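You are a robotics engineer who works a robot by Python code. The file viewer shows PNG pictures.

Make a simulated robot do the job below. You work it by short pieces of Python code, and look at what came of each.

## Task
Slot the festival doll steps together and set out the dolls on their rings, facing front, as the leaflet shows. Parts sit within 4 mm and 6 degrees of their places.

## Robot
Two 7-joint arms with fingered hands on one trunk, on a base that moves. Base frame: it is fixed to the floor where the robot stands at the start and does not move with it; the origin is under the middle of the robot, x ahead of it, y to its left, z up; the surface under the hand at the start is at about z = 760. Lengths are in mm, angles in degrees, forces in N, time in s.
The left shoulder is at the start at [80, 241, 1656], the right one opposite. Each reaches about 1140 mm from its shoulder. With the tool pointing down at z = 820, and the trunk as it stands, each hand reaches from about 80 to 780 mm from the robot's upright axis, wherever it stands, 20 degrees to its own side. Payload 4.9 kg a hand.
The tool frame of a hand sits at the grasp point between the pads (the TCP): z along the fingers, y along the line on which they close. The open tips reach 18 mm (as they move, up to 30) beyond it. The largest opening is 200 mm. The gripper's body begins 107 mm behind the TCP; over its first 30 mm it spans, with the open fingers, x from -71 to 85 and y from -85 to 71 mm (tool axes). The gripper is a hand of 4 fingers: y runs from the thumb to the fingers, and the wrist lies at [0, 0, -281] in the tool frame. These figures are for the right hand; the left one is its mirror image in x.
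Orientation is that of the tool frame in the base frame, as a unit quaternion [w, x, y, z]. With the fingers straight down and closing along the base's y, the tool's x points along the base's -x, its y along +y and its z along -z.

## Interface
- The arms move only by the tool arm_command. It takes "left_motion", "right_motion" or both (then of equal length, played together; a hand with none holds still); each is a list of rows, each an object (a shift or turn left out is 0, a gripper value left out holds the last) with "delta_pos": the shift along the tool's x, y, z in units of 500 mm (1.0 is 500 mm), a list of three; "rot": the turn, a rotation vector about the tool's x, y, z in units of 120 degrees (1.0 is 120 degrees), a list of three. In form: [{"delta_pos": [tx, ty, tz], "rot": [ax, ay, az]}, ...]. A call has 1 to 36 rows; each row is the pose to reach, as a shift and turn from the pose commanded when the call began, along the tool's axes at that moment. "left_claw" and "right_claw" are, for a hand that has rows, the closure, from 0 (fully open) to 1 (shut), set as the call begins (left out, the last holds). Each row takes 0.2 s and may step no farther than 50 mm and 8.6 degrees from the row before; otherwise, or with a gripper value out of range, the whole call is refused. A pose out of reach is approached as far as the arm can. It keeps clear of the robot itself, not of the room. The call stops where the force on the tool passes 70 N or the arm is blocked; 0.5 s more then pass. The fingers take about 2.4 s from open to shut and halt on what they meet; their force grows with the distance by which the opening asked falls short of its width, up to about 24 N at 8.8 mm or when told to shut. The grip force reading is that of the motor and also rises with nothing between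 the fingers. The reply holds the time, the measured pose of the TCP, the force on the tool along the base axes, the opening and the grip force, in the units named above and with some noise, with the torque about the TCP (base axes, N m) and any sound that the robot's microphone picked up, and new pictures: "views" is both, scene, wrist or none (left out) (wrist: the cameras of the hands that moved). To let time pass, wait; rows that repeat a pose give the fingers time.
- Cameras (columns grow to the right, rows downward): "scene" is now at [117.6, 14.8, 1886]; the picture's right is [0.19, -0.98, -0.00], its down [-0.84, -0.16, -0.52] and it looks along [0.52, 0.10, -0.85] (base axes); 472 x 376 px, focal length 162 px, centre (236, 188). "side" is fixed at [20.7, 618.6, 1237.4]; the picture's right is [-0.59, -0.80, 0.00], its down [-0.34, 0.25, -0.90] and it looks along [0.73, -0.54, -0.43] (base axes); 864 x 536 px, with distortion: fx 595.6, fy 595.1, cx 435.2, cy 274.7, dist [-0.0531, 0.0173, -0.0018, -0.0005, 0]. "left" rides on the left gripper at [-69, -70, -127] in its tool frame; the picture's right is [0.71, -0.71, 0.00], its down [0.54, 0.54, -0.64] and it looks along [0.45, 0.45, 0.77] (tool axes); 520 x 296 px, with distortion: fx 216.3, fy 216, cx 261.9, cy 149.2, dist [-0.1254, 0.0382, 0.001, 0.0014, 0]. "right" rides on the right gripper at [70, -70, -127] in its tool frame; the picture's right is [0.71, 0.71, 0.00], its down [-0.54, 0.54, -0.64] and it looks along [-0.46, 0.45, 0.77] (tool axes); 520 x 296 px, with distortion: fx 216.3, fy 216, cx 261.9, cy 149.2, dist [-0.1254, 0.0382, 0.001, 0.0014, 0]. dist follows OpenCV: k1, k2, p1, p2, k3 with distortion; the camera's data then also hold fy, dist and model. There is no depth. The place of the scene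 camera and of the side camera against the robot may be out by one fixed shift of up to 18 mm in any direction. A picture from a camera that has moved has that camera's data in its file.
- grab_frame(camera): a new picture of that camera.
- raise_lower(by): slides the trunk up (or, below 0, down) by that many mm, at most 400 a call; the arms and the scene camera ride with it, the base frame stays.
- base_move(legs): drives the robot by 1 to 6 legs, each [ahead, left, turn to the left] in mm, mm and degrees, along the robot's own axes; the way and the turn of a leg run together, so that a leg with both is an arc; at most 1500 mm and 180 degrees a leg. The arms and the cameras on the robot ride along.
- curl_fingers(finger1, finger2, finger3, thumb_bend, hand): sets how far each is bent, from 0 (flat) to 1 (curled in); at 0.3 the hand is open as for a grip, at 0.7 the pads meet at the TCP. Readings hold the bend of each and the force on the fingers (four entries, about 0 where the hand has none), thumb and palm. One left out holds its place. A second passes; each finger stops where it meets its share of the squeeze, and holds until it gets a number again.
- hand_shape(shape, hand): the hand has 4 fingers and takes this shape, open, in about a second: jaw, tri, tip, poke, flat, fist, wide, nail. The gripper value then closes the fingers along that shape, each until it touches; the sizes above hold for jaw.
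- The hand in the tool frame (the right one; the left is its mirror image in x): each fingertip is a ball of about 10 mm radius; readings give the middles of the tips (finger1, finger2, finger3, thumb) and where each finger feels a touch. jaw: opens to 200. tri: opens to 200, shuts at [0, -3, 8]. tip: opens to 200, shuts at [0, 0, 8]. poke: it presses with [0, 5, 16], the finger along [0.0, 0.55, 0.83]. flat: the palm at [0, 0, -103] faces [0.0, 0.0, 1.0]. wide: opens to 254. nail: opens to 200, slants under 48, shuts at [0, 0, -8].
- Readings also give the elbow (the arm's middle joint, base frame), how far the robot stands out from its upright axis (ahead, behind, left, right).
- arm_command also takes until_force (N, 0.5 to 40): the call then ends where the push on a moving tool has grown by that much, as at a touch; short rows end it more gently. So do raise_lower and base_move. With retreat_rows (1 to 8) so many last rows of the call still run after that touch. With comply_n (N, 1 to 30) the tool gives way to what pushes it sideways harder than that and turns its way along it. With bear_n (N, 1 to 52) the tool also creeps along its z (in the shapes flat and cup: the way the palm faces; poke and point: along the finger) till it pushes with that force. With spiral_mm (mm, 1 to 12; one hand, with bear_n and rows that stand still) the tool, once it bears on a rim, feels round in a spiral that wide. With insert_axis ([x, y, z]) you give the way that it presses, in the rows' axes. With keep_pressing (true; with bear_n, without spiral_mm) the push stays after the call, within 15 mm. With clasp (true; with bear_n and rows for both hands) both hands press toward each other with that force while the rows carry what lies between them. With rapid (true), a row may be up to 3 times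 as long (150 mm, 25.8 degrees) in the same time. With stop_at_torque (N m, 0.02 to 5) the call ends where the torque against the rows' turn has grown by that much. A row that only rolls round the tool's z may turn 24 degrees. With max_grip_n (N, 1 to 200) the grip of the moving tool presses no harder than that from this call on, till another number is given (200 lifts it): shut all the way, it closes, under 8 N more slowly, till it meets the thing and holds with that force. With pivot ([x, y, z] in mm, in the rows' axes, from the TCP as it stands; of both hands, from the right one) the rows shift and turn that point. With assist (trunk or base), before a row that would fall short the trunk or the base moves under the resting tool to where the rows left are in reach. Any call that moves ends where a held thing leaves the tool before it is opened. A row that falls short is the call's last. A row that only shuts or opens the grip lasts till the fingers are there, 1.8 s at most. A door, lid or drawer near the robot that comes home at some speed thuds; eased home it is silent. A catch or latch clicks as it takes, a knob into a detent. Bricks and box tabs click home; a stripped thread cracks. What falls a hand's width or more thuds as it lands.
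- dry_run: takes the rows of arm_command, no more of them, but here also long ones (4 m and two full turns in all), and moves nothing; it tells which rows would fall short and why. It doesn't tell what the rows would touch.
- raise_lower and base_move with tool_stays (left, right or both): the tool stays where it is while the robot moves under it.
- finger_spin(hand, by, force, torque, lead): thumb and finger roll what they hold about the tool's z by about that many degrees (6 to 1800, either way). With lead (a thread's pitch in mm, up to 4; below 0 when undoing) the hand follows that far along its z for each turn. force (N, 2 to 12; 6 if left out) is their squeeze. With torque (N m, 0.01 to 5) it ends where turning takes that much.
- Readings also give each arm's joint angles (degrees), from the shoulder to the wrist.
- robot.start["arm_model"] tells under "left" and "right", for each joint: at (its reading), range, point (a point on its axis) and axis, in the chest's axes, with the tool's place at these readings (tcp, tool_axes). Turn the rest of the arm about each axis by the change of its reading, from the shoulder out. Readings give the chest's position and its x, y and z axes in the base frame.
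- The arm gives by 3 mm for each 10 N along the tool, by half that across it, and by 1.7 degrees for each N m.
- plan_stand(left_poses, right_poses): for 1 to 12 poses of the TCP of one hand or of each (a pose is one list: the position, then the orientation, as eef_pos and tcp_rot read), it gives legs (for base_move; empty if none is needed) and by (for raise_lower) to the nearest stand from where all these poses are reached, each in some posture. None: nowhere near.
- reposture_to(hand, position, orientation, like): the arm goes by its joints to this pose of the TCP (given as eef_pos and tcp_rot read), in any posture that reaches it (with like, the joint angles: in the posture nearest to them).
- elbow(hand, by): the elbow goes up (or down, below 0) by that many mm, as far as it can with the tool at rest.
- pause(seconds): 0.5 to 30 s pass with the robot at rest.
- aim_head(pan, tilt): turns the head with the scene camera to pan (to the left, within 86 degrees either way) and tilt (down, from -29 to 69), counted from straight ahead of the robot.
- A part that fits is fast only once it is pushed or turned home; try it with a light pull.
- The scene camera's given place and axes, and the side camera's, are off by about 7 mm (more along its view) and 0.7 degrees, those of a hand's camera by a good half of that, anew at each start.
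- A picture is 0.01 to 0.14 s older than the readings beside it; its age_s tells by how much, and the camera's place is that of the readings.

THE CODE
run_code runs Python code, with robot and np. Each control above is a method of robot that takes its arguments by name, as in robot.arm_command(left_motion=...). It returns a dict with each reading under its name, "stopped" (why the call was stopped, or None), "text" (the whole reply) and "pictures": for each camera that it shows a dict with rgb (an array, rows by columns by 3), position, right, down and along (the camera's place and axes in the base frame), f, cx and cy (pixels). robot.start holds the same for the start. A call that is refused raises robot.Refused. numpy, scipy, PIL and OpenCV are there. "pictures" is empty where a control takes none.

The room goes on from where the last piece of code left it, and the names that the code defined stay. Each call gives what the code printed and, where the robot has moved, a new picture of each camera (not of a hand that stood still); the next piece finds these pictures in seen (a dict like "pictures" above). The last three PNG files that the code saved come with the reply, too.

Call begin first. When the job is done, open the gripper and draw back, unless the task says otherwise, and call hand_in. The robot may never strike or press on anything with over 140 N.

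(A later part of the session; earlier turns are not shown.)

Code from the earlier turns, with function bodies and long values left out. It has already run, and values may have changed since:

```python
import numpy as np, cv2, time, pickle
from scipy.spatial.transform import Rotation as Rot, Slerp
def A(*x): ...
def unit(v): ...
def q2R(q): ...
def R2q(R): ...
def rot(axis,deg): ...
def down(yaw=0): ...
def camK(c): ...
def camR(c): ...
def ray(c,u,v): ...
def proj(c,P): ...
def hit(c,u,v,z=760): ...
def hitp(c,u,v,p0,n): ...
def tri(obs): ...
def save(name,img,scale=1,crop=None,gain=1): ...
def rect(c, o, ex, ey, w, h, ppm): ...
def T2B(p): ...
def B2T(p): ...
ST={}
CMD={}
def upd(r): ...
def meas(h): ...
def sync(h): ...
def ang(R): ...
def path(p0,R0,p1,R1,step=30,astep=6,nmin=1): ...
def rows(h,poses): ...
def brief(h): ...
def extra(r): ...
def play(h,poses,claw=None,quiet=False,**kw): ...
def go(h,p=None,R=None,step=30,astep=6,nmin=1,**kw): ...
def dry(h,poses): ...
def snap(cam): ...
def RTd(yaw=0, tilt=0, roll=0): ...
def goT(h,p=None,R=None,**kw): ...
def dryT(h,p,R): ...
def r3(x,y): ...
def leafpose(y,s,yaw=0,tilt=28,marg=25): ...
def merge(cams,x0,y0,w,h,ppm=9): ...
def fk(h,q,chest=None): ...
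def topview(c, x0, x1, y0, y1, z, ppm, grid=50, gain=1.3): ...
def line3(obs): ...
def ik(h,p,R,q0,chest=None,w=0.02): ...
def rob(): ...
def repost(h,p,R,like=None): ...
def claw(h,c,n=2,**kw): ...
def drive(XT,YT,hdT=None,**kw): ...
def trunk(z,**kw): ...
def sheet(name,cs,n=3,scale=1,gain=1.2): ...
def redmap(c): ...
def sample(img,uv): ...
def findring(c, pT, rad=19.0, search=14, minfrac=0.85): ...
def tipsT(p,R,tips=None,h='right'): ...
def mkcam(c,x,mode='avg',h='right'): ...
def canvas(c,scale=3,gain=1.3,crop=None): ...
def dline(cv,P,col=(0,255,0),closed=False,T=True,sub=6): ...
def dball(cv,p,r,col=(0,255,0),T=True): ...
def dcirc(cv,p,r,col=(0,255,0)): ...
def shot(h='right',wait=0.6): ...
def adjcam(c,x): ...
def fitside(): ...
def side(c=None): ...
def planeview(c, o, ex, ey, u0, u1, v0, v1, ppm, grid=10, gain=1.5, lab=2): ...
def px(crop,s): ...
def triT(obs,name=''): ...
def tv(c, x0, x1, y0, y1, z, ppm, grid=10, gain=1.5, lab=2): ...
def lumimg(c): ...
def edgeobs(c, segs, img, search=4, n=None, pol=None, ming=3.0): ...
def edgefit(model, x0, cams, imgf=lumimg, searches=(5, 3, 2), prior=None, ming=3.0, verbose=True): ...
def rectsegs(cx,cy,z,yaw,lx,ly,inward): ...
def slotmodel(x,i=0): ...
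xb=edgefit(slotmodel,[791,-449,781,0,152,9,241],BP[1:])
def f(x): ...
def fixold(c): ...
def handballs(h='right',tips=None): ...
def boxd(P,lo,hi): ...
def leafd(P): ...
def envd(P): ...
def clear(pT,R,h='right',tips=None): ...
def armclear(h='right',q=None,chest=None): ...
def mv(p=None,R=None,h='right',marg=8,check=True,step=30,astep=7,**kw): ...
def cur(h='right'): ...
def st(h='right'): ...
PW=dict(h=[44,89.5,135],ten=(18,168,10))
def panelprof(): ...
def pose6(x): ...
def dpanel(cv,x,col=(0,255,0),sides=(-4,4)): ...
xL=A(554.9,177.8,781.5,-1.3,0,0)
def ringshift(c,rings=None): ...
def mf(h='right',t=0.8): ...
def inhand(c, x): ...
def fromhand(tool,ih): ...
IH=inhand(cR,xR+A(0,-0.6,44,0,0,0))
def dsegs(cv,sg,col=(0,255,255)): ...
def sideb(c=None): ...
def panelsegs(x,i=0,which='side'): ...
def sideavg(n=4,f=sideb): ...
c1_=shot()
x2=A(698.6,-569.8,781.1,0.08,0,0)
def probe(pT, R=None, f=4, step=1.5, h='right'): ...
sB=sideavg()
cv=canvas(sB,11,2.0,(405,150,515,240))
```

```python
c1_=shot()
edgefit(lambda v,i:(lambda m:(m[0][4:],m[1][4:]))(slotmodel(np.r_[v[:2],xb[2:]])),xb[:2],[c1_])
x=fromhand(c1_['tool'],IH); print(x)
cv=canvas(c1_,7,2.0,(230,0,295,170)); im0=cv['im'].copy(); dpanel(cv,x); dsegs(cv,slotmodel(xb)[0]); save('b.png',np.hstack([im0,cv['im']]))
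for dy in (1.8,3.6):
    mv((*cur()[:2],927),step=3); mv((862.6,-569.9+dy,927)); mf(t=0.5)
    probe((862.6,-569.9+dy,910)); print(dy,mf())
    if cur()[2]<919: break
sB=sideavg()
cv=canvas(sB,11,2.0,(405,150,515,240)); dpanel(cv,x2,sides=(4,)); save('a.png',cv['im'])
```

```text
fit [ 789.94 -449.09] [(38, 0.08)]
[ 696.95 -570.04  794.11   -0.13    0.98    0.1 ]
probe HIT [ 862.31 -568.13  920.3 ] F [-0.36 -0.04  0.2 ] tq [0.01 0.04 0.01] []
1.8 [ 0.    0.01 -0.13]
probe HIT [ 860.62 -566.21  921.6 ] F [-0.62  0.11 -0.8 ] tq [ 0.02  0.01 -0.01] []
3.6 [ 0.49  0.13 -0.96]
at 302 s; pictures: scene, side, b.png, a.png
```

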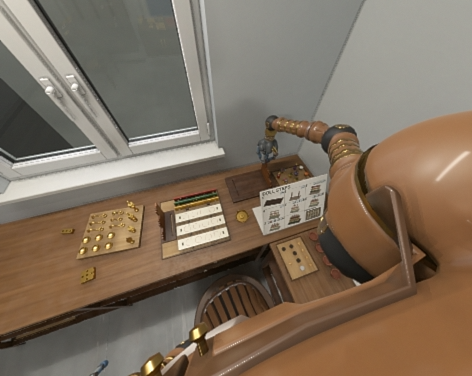

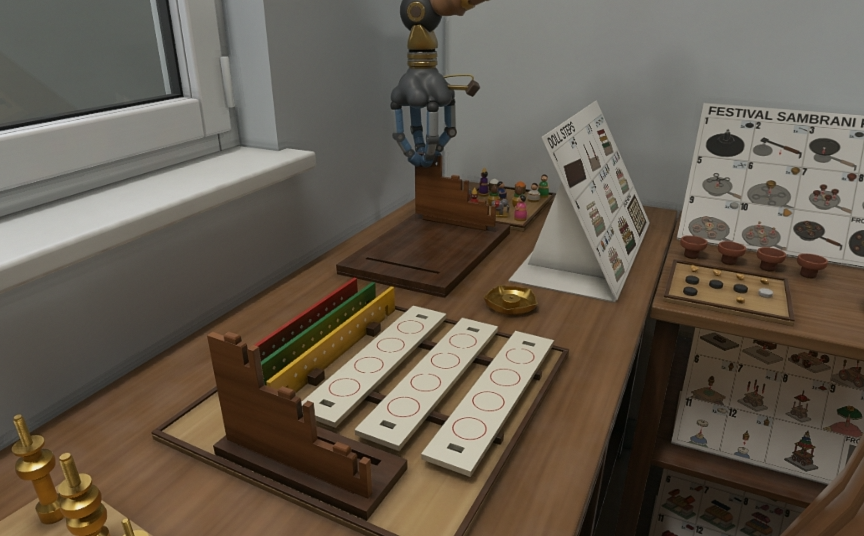

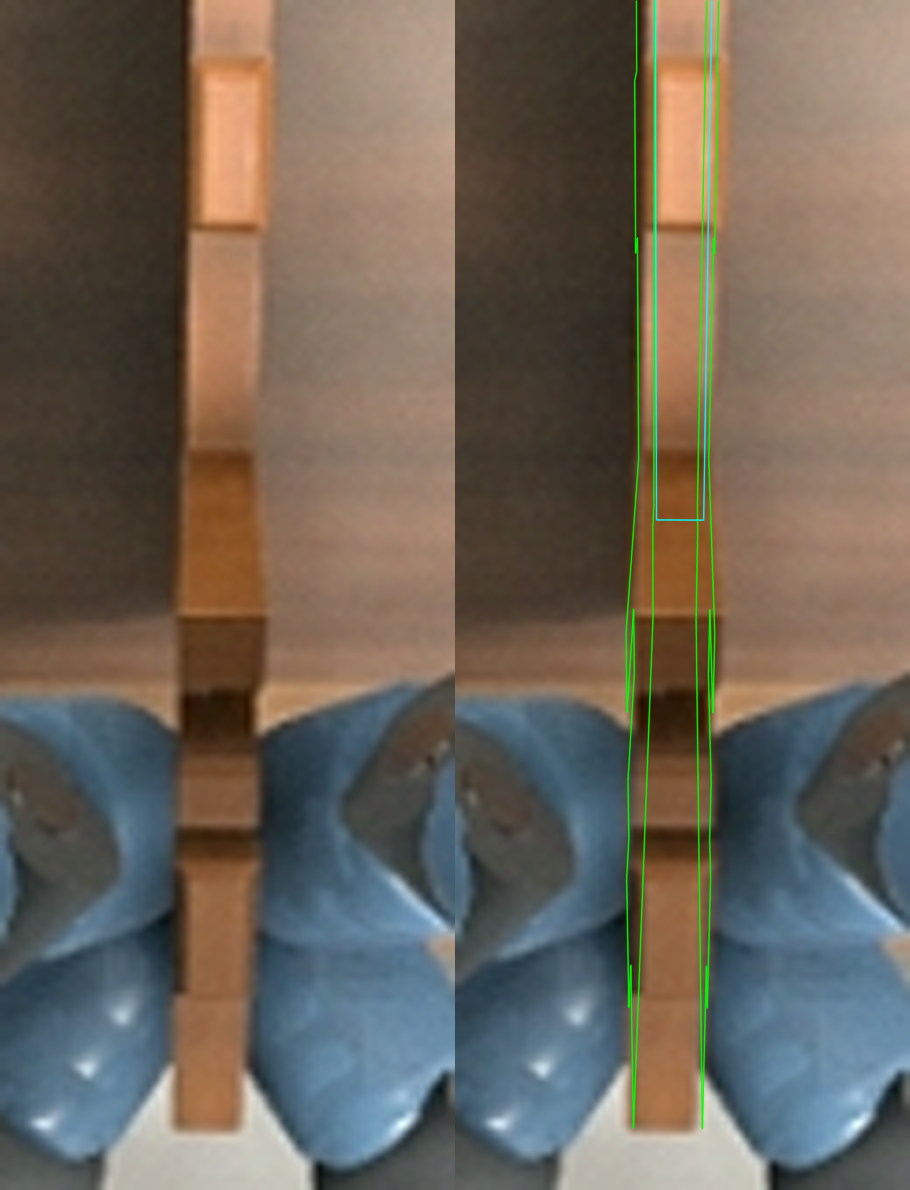

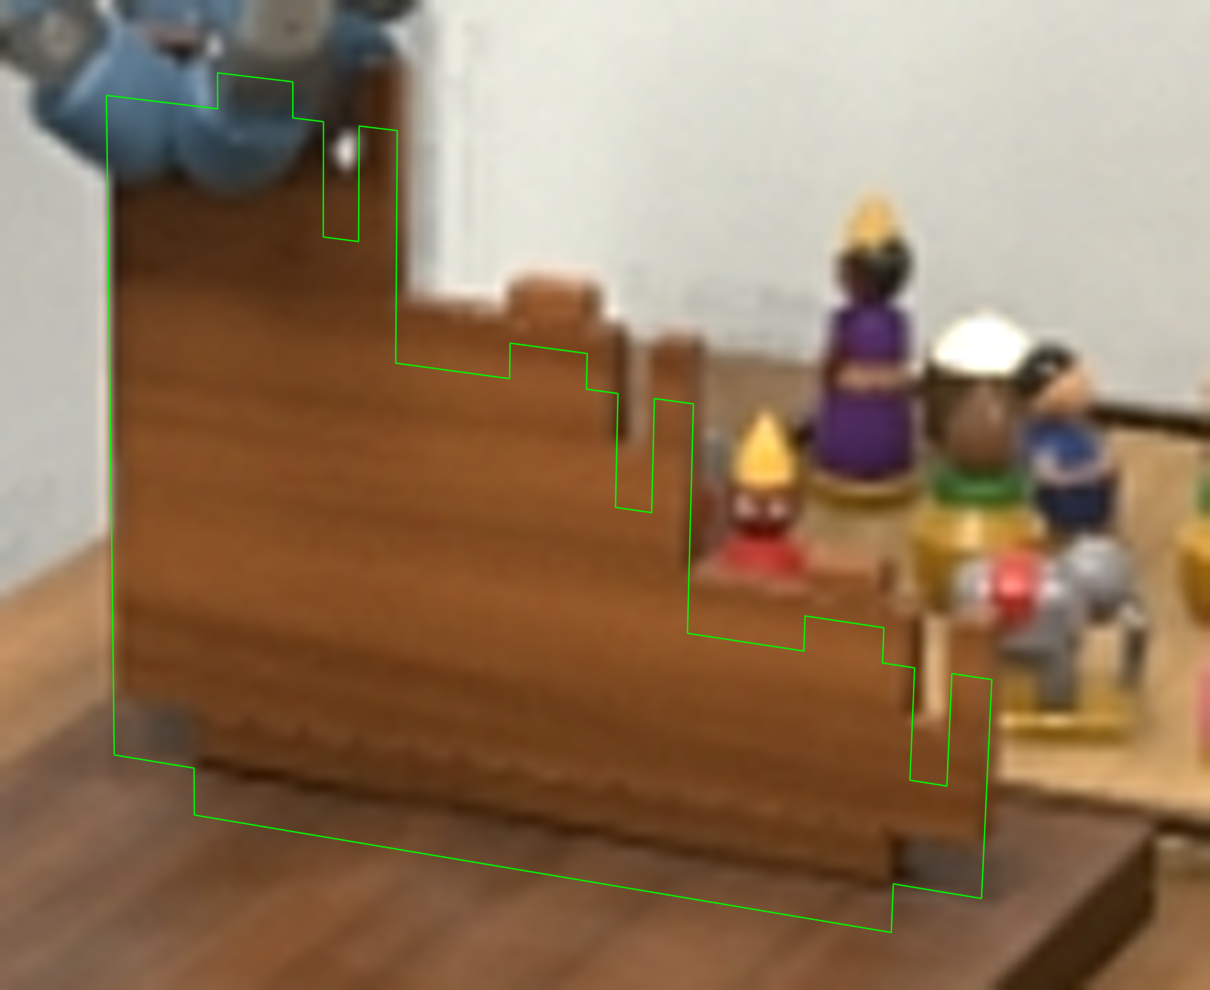

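```python
mv((862.6,-569.9,928),step=3)
def shotavg(h='right',n=4):
    c=shot(h); c['rgb']=np.mean([c['rgb']]+[snap(h)['rgb'] for i in range(n-1)],0).astype(np.uint8); return c
c1_=shotavg()
sf=edgefit(lambda v,i:(lambda m:(m[0][4:],m[1][4:]))(slotmodel(np.r_[v[:2],xb[2:]])),xb[:2],[c1_])
def chroma(c):
    im=c['rgb'].astype(np.float32); return (im[...,0]-im[...,2])*2
def panelsegsH(x):
    o_,R=pose6(x); sg=[];pl=[]
    for v in(-4,4):
        for u0,w0,u1,w1 in [(78,89.5,84,89.5),(84,89.5,124,89.5),(124,92,124,135),(124,135,132,135),(140,135,146,135),(163,135,186,135)]:
            sg.append((o_+R@A(u0,v,w0),o_+R@A(u1,v,w1))); pl.append(R@A(0,-np.sign(v),0))
    return sg,pl
x=fromhand(c1_['tool'],IH); print(x)
def withpivot(x,piv,dv):
    # turn the part about its point piv by dv=(dY,dyaw,dlean)
    o_,R=pose6(x); c_=o_+R@A(piv); x2=x.copy(); x2[3]+=dv[1]; x2[5]+=dv[2]; R2=pose6(x2)[1]; x2[:3]=c_-R2@A(piv)+A(0,dv[0],0); return x2
for imf in (chroma,lambda c:c['rgb'][...,0].astype(np.float32)):
  for pr in (0.01,3):
    dv=edgefit(lambda v,i:panelsegsH(withpivot(x,(162,0,125),v)),[0,-1,0],[c1_],imgf=imf,searches=(2.5,2),prior=[5,5,pr])
    xn=withpivot(x,(162,0,125),dv); o_,R=pose6(xn); print(xn,o_+R@A(18,0,-10),o_+R@A(168,0,-10))
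cv=canvas(c1_,7,2.0,(230,0,295,170)); im0=cv['im'].copy(); dpanel(cv,xn); save('b.png',np.hstack([im0,cv['im']]))
```

```text
fit [ 789.76 -450.32] [(38, 0.07)]
[ 697.28 -570.37  799.22   -0.03    1.24    0.28]
fit [-0.21 -0.92 -0.  ] [(73, 0.24)]
[ 697.31 -567.95  799.22   -0.95    1.24    0.28] [ 715.09 -568.2   788.83] [ 865.04 -570.68  785.57]
fit [-0.27 -1.5  -1.02] [(74, 0.15)]
[ 697.3  -568.55  799.23   -1.53    1.24   -0.74] [ 715.07 -569.16  788.84] [ 864.98 -573.17  785.58]
fit [-0.04 -0.71 -0.  ] [(51, 0.22)]
[ 697.3  -568.36  799.22   -0.74    1.24    0.28] [ 715.08 -568.55  788.83] [ 865.03 -570.49  785.57]
fit [-0.16 -1.28 -0.85] [(49, 0.16)]
[ 697.3  -568.7   799.22   -1.31    1.24   -0.57] [ 715.07 -569.21  788.83] [ 864.99 -572.64  785.58]
at 303 s; pictures: scene, right, side, b.png
```

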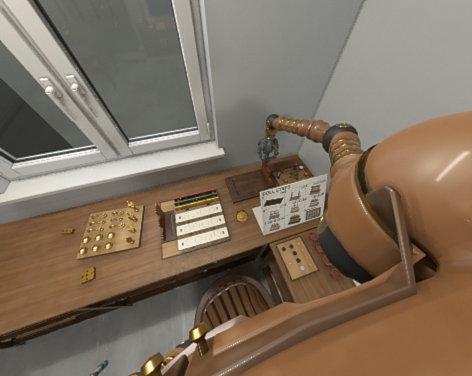

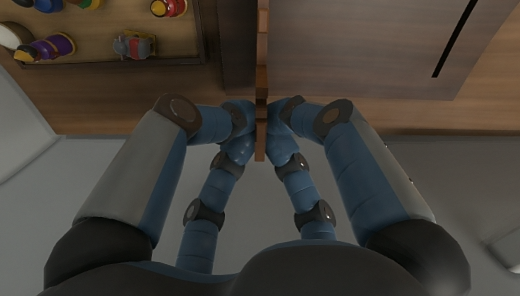

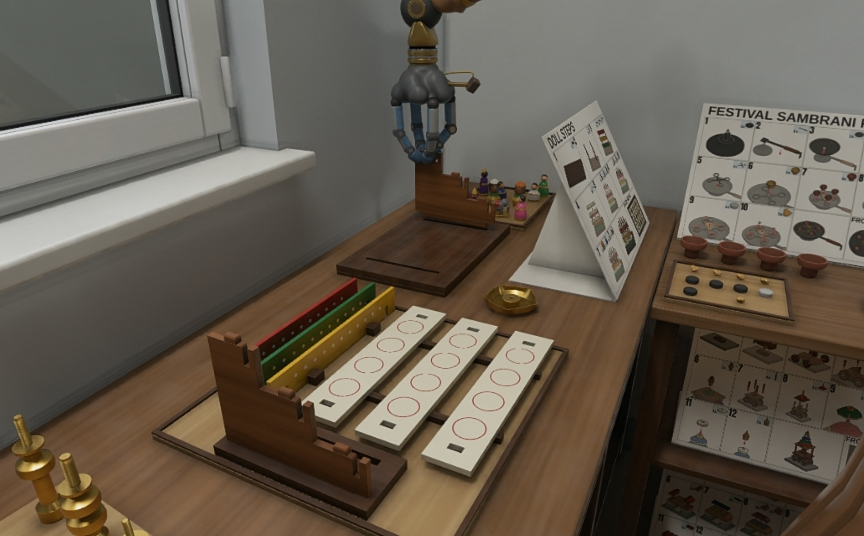

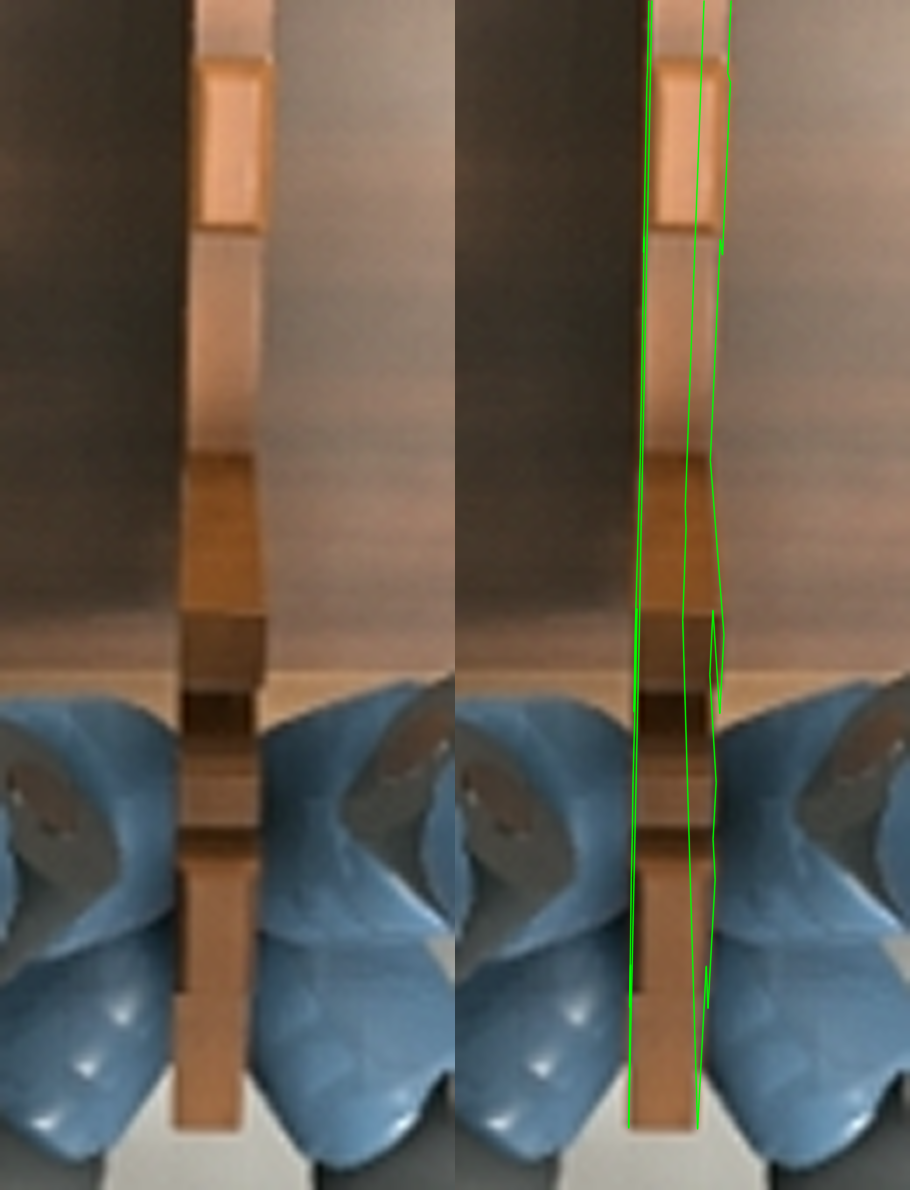

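```python
Rp=RTd(-44.92+1.45,-1.3,0.7)
mv((862.6,-569.4,927),Rp); mf(t=0.5)
probe((862.6,-569.4,910)); print(mf())
sB=sideavg()
cv=canvas(sB,11,2.0,(405,150,515,240)); dpanel(cv,x2,sides=(4,)); save('a.png',cv['im'])
```

```text
probe free [ 862.48 -570.37  910.5 ] F [ 0.53 -0.28 -0.6 ] tq [-0.   -0.02 -0.01] []
[ 0.02  0.09 -0.61]
at 308 s; pictures: scene, right, side, a.png
```

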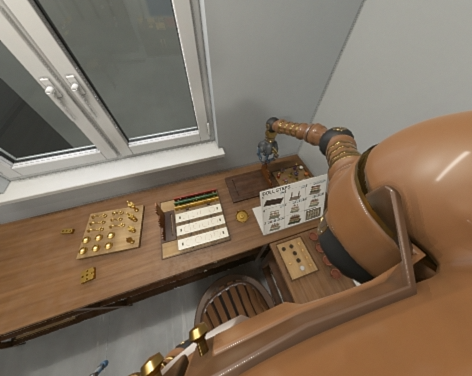

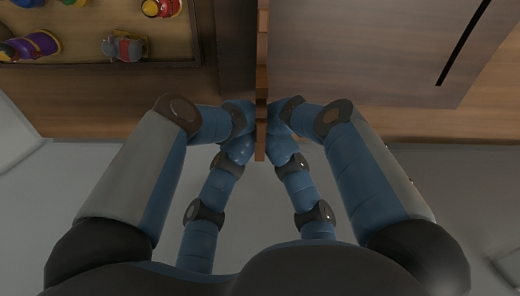

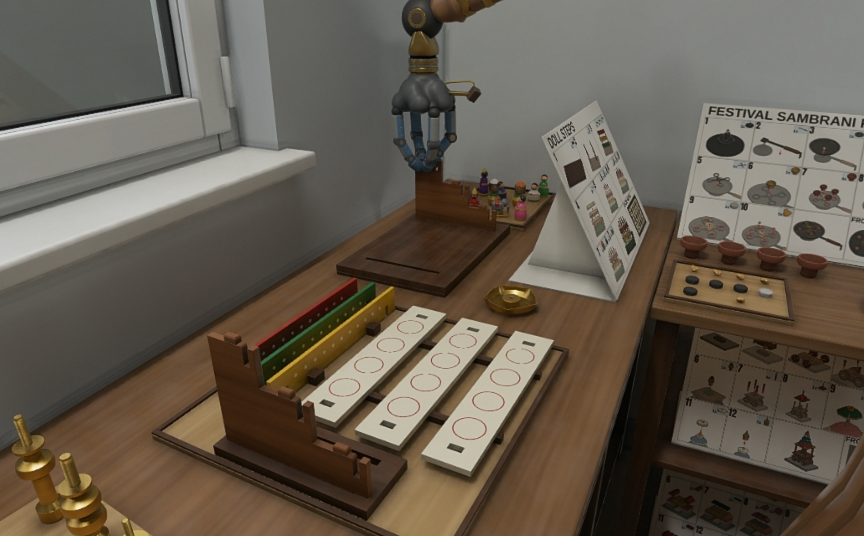

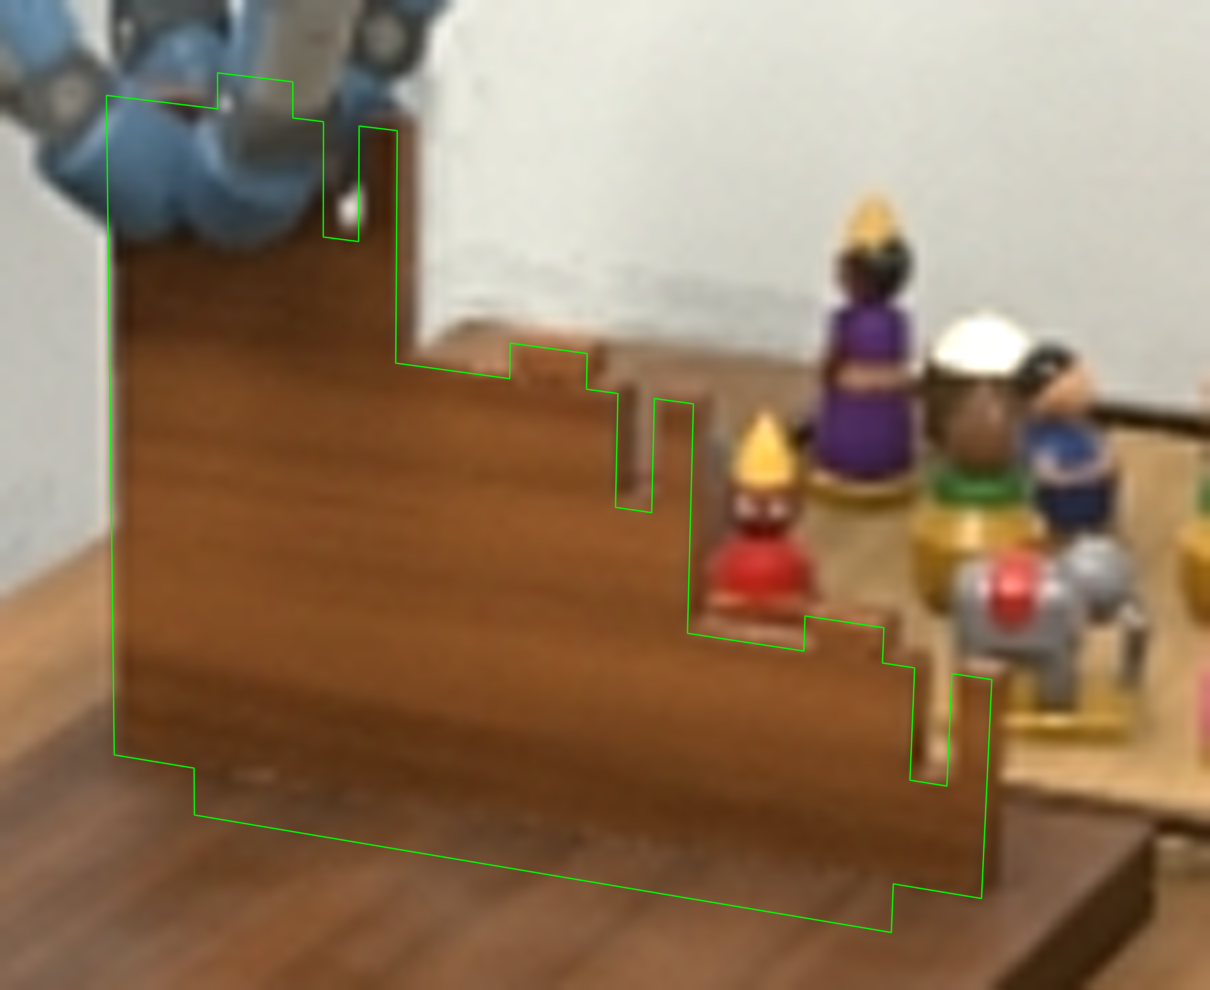

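```python
probe((862.6,-569.4,904),f=12,step=1); print(mf()); st()
sB=sideavg(); cv=canvas(sB,11,2.0,(405,150,515,240)); dpanel(cv,x2,sides=(4,)); save('a.png',cv['im'])
```

```text
probe HIT [ 862.65 -570.69  909.8 ] F [-0.55 -0.39  2.8 ] tq [ 0.01 -0.04  0.02] []
[0.83 0.1  2.04]
right t=311.3 T=[ 862.43 -570.69  909.8 ] F_T=[0.82 0.47 1.1 ] w=16.1 gf=18.1 J=[59.1, 71.6, -105.2, 53.5, 84.2, -68.0, -36.3] elbT=[ 482.88 -599.7  1358.2 ] stop=None
   cmd [ 862.6 -569.4  909.8] tips [[12.9, 2.0, 5.6], [1.1, 13.0, 6.5], [-11.7, -3.0, 5.7], [-0.6, -14.7, 6.5]] ff [22.1, 22.1, 22.8, 0.0, 20.4, 0.0] tq [ 0.01 -0.    0.02] {'right_touch': [[9.2, -2.2, 5.9], [-1.6, 8.5, 7.8], [-7.2, 0.7, 6.4], [4.1, -10.6, 5.9]]}
at 311 s; pictures: scene, side, a.png
```

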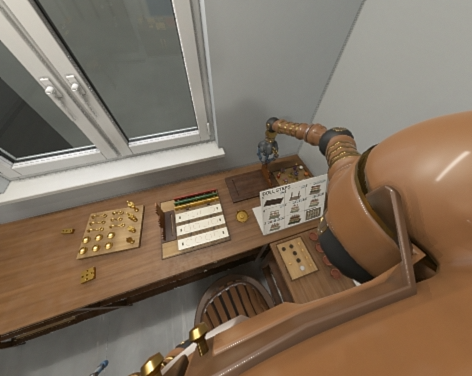

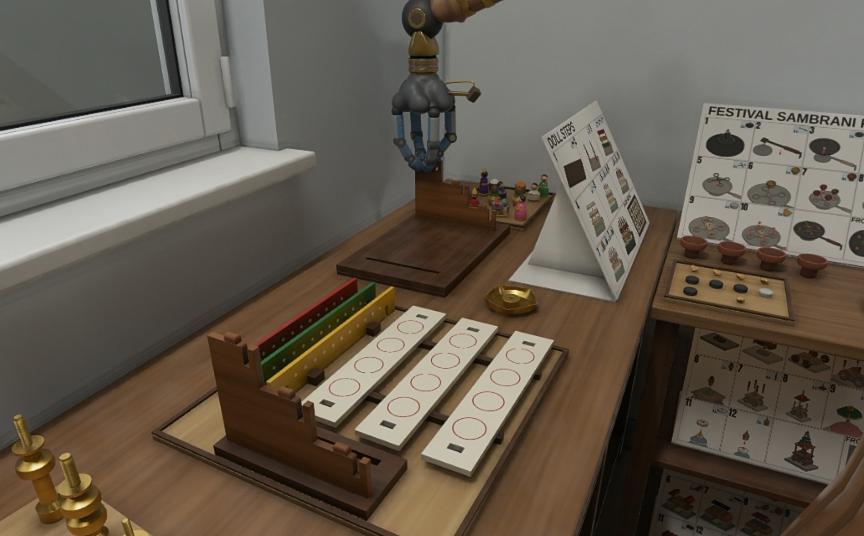

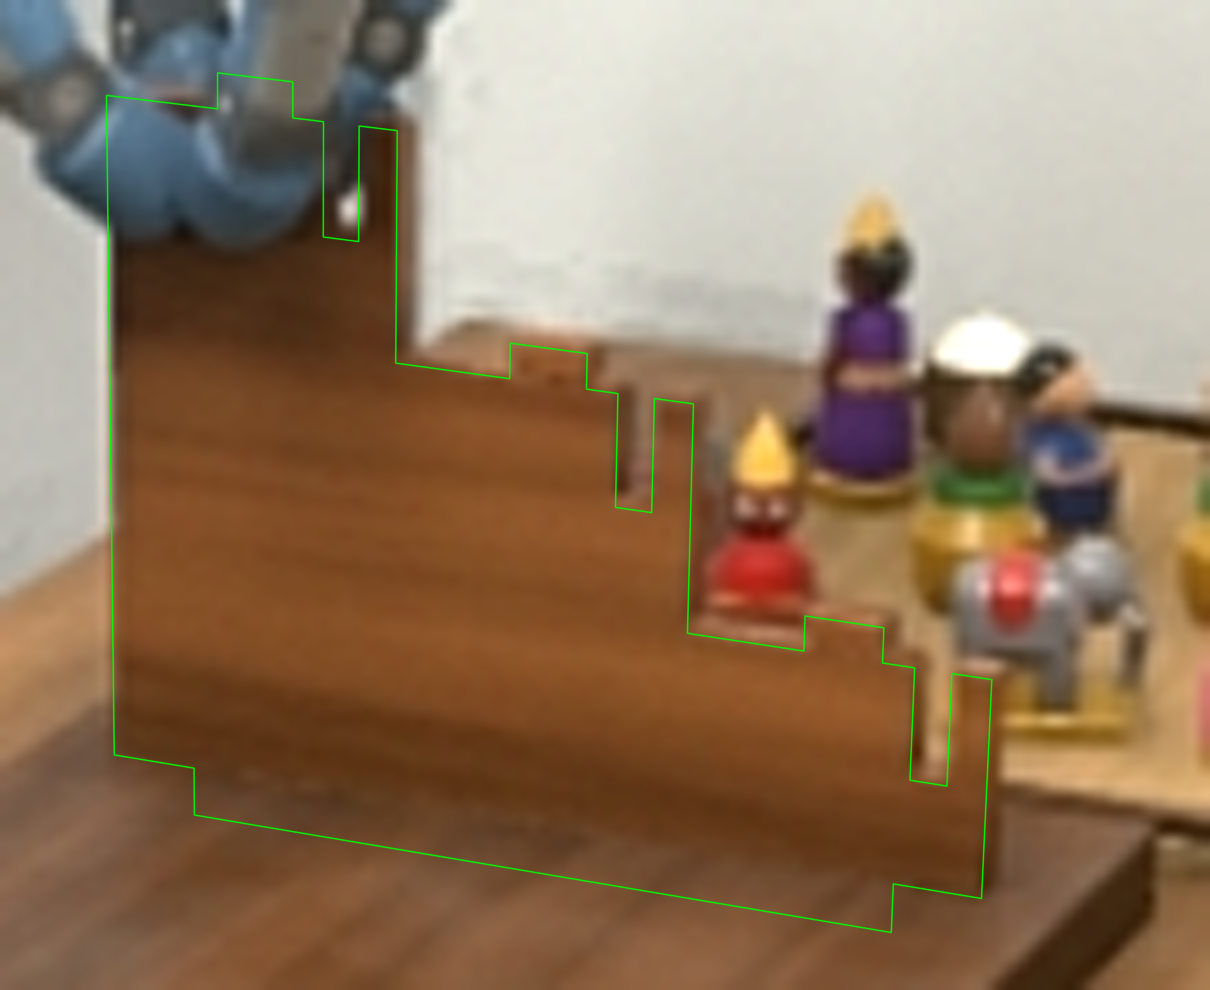

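```python
claw('right',0.83,n=3,quiet=True); print(ST['right_gripper_width'],mf(t=0.5))
mv((862.6,-569.4,960),step=10)
mv((820,-520,1010),RTd(-46.3)); c=shot()
claw('right',0.86,quiet=True)
mv((717,0,1010)); mv((717.5,173.5,950)); c2=shotavg()
cv=canvas(c2,7,1.6,(230,0,295,170)); im0=cv['im'].copy(); dpanel(cv,xL); save('b.png',np.hstack([im0,cv['im']]))
print(B2T(c2['tool'][0]),proj(c2,c2['tool'][0]+c2['tool'][1]@A(0,0,34)))
dv=edgefit(lambda v,i:panelsegsH(withpivot(xL,(162,0,125),v)),[0,0,0],[c2],imgf=chroma,searches=(2.5,2),prior=[5,5,0.5])
xn=withpivot(xL,(162,0,125),dv); o_,R=pose6(xn); print(xn,o_+R@A(162,0,125))
```

```text
35.1 [ 0.19 -0.05 -0.01]
[717.16 173.92 947.49] [260.06 111.8 ]
fit [-1.96 -0.63 -0.17] [(49, 0.11)]
[554.94 177.26 781.5   -1.93   0.    -0.17] [716.86 172.16 906.5 ]
at 326 s; pictures: scene, right, side, b.png
```

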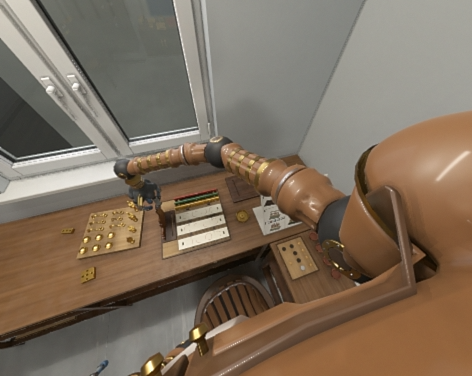

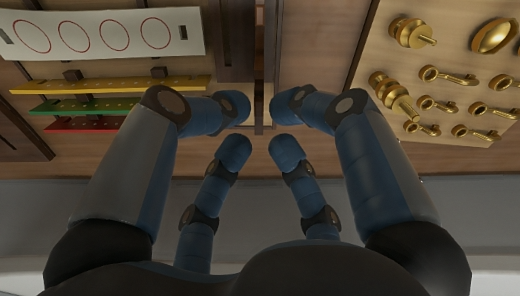

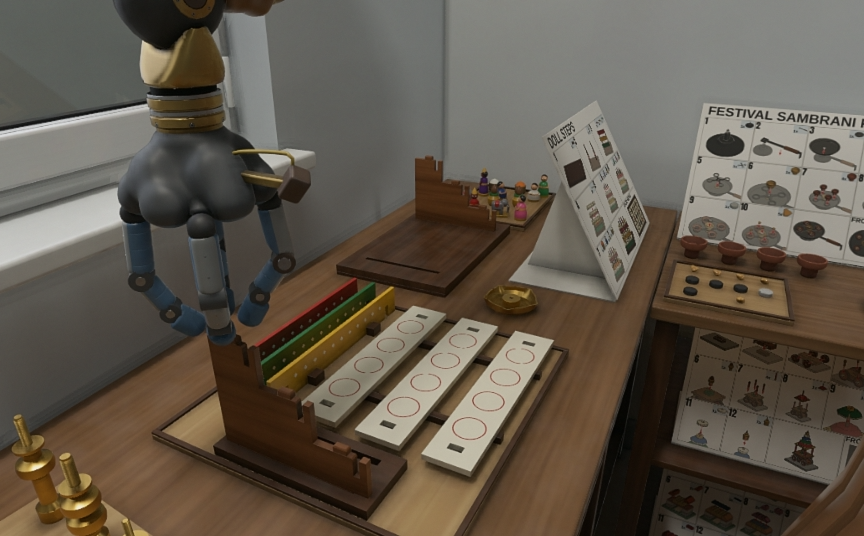

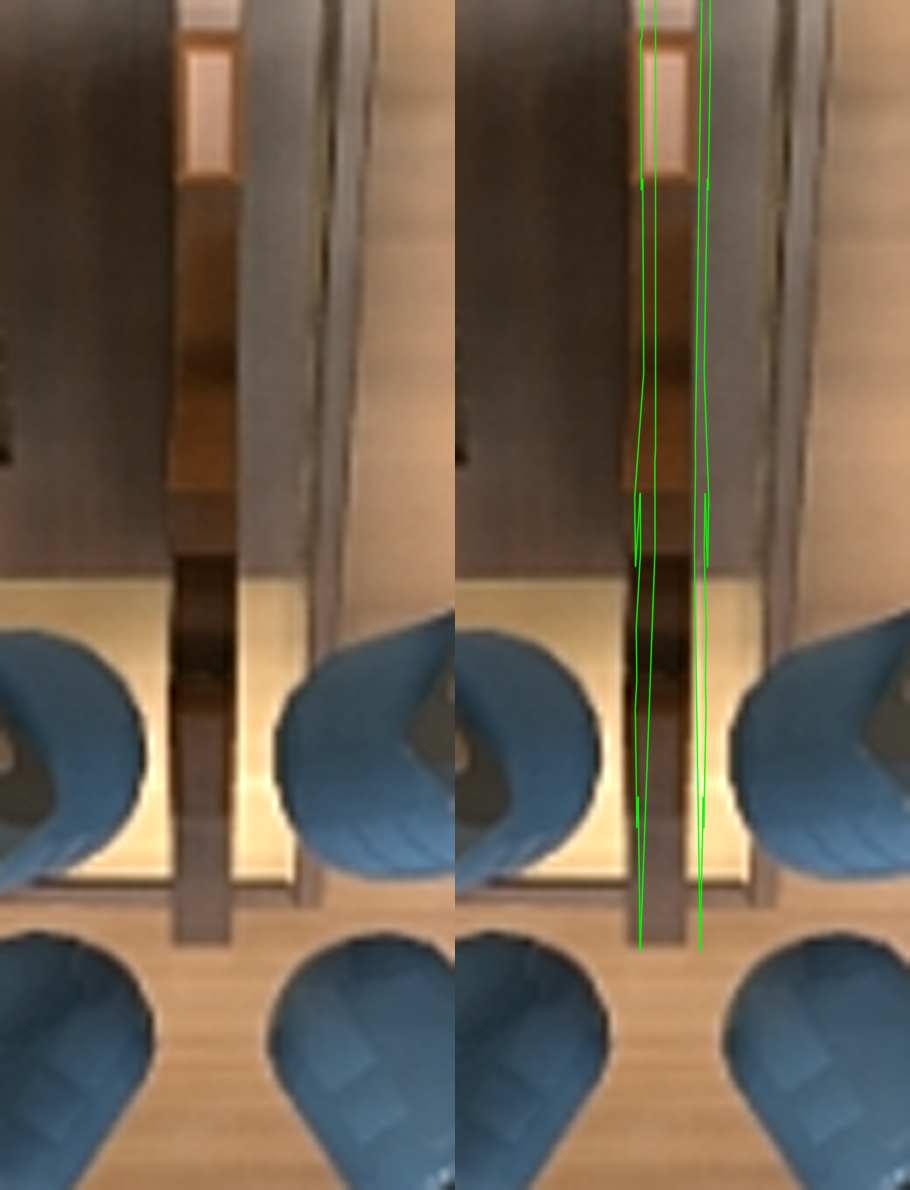

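```python
def trim(c,h='right'):
    CMD[h]=(c['tool'][0].copy(),CMD[h][1])
trim(c2)
mv((717.2,172.2,935),RTd(-46.7))
probe((717.2,172.2,912),f=3,step=4)
r=claw('right',1.0,n=4,max_grip_n=20,quiet=True); st()
cg=shot()
probe(cur()+A(0,0,20),f=10,step=3); print(mf(t=.5))
mv(cur()+A(0,0,25),step=8)
cR=shotavg(); sR=sideavg(f=side)
IH=inhand(cg,np.r_[xn[:5],0]); x=fromhand(cR['tool'],IH); print(x)
cv=canvas(sR,5,1.6,(180,270,410,500)); dpanel(cv,x,sides=(4,)); save('a.png',cv['im'])
```

```text
probe free [717.39 170.01 913.9 ] F [-0.9 -0.2 -0.5] tq [ 0.02 -0.03 -0.05] []
right t=330.5 T=[717.34 169.92 913.7 ] F_T=[ 0.25 -0.81 -0.1 ] w=13.6 gf=20.2 J=[-0.2, 67.5, -96.9, 56.7, 74.3, -72.4, 29.6] elbT=[ 563.75 -193.06 1332.8 ] stop=None
   cmd [717.2 172.2 912. ] tips [[13.8, 2.7, 6.1], [2.6, 13.9, 5.8], [-11.3, -2.1, 6.3], [-0.3, -13.3, 7.3]] ff [17.9, 18.6, 15.5, 0.0, 20.1, 0.1] tq [0.   0.02 0.02] {'right_touch': [[9.5, 0.5, 5.3], [0.0, 9.4, 5.3], [-6.2, -0.1, 5.9], [3.2, -8.0, 7.0]]}
probe free [716.55 170.57 934.7 ] F [ 0.14  0.26 -1.8 ] tq [-0.01 -0.    0.01] []
[ 0.33  0.49 -0.98]
[555.35 179.16 825.65  -2.07  -0.14   0.  ]
at 335 s; pictures: scene, right, side, a.png
```

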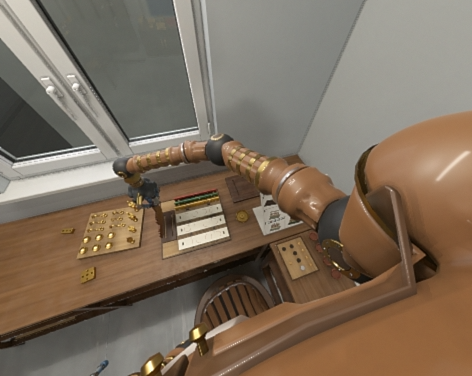

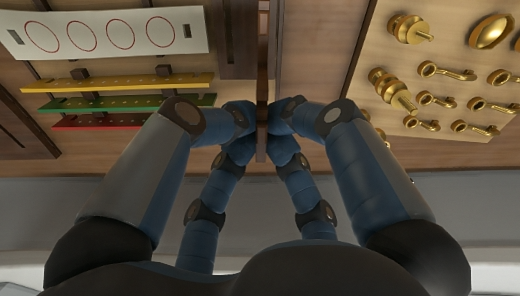

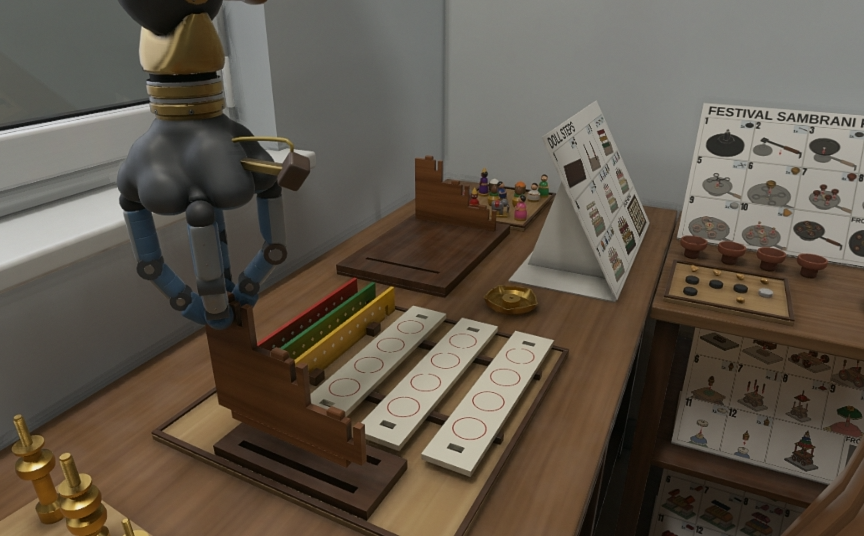

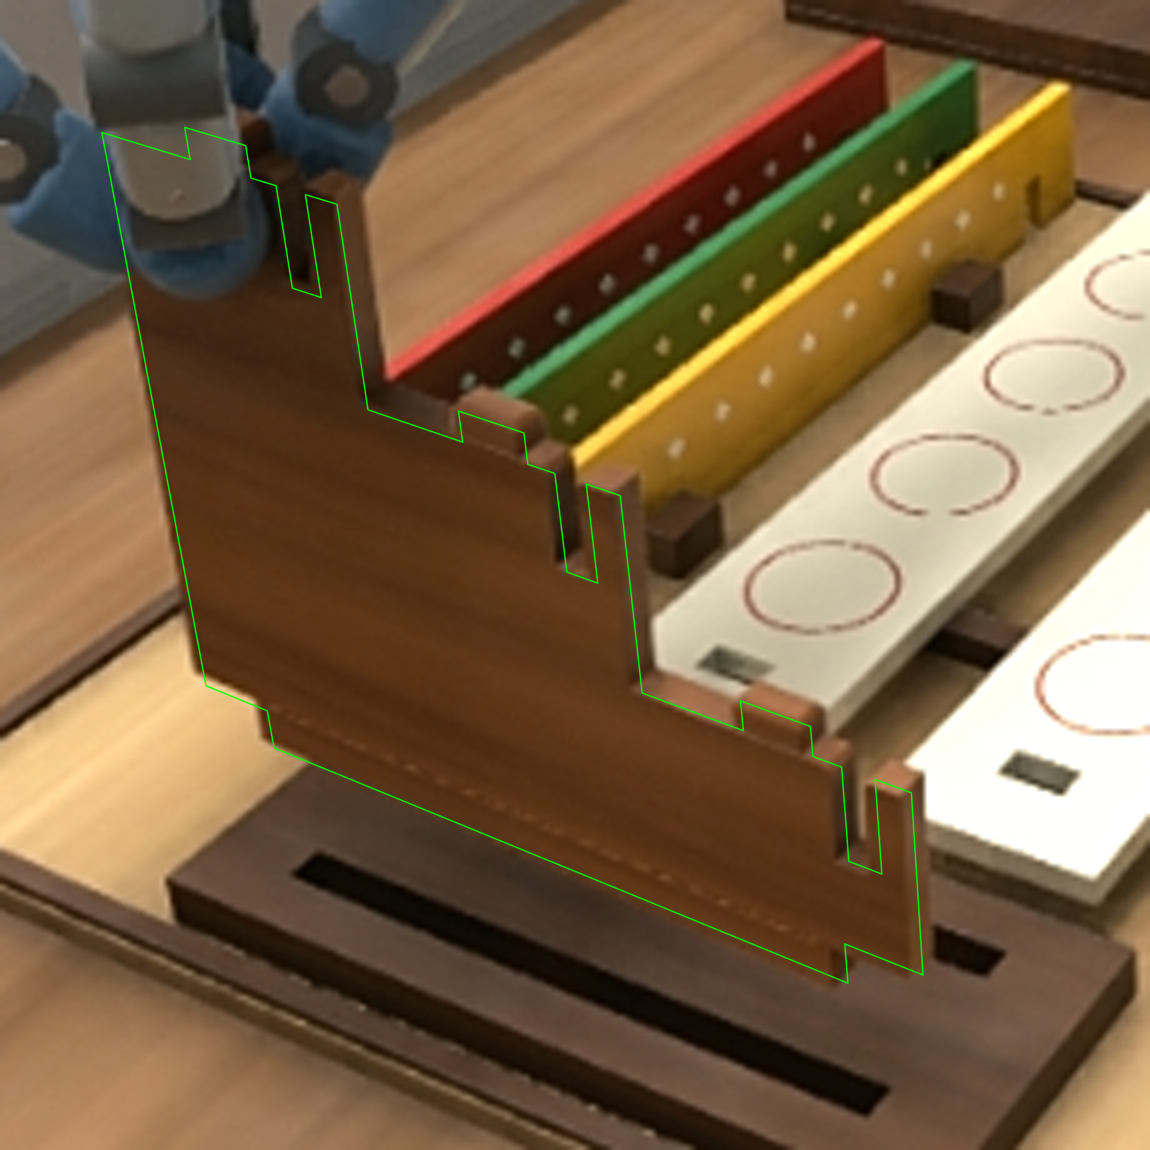

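```python
PW['ten']=(18,168,12)
mv((717.2,172.2,1020),step=20)
mv((790,-329,1020),RTd(-43.6,-1.3),step=30)
mv((862,-328.8,1000),step=25)
mv((862,-328.8,929),step=15)
def panelsegsS(x):
    o_,R=pose6(x); sg=[];pl=[]; a,b,d=PW['ten']
    def add(u0,w0,u1,w1,v,n): sg.append((o_+R@A(u0,v,w0),o_+R@A(u1,v,w1))); pl.append(None if n is None else R@A(n))
    add(186,35,186,110,4,(1,0,0)); add(124,95,124,130,-4,(-1,0,0)); add(62,50,62,86,-4,(-1,0,0)); add(0,3,0,40,-4,(-1,0,0))
    add(2,0,16,0,4,(0,0,-1)); add(170,0,184,0,4,(0,0,-1)); add(102,89.5,122,89.5,4,(0,0,1)); add(40,44,60,44,4,(0,0,1))
    return sg,pl
def twist(x,piv,dv):
    o_,R=pose6(x); c_=o_+R@A(piv); x2=x.copy(); x2[3:]+=dv[3:]; R2=pose6(x2)[1]; x2[:3]=c_-R2@A(piv)+dv[:3]; return x2
c1_=shotavg(); sB=sideavg()
sf=edgefit(lambda v,i:(lambda m:(m[0][:4],m[1][:4]))(slotmodel(np.r_[v[:2],xb[2:]])),xb[:2],[c1_])
x=fromhand(c1_['tool'],IH); x=twist(x,(162,0,125),A(0,0,0,0,-1.3,0)); print(x)
for imf in (chroma,lambda c:c['rgb'][...,0].astype(np.float32)):
    dv=edgefit(lambda v,i:panelsegsH(withpivot(x,(162,0,125),v)),[0,-1,0],[c1_],imgf=imf,searches=(2.5,2),prior=[5,5,3])
    xn=withpivot(x,(162,0,125),dv); o_,R=pose6(xn); print(xn,o_+R@A(18,0,-10),o_+R@A(168,0,-10))
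cv=canvas(c1_,7,2.0,(230,0,295,170)); im0=cv['im'].copy(); dpanel(cv,xn); save('b.png',np.hstack([im0,cv['im']]))
x2=A(698.6,-329.1,799,0.08,0,0)
cv=canvas(sB,9,2.0,(335,175,470,295)); dpanel(cv,x2,sides=(4,)); dsegs(cv,slotmodel(xb)[0]); save('a.png',cv['im']); save('c.png',sB,9,(335,175,470,295),gain=2.4)
```

```text
fit [ 791.6 -451.1] []
[ 700.01 -332.56  798.47    1.4    -0.12    0.11]
fit [-0.32 -1.17 -0.01] [(73, 0.12)]
[ 699.96 -329.6   798.47    0.22   -0.12    0.09] [ 717.98 -329.52  788.51] [ 867.98 -328.94  788.83]
fit [-0.26 -1.04 -0.2 ] [(41, 0.21)]
[ 699.97 -330.33  798.47    0.36   -0.12   -0.1 ] [ 717.99 -330.24  788.51] [ 867.99 -329.3   788.83]
at 345 s; pictures: scene, right, side, b.png, a.png, c.png
```

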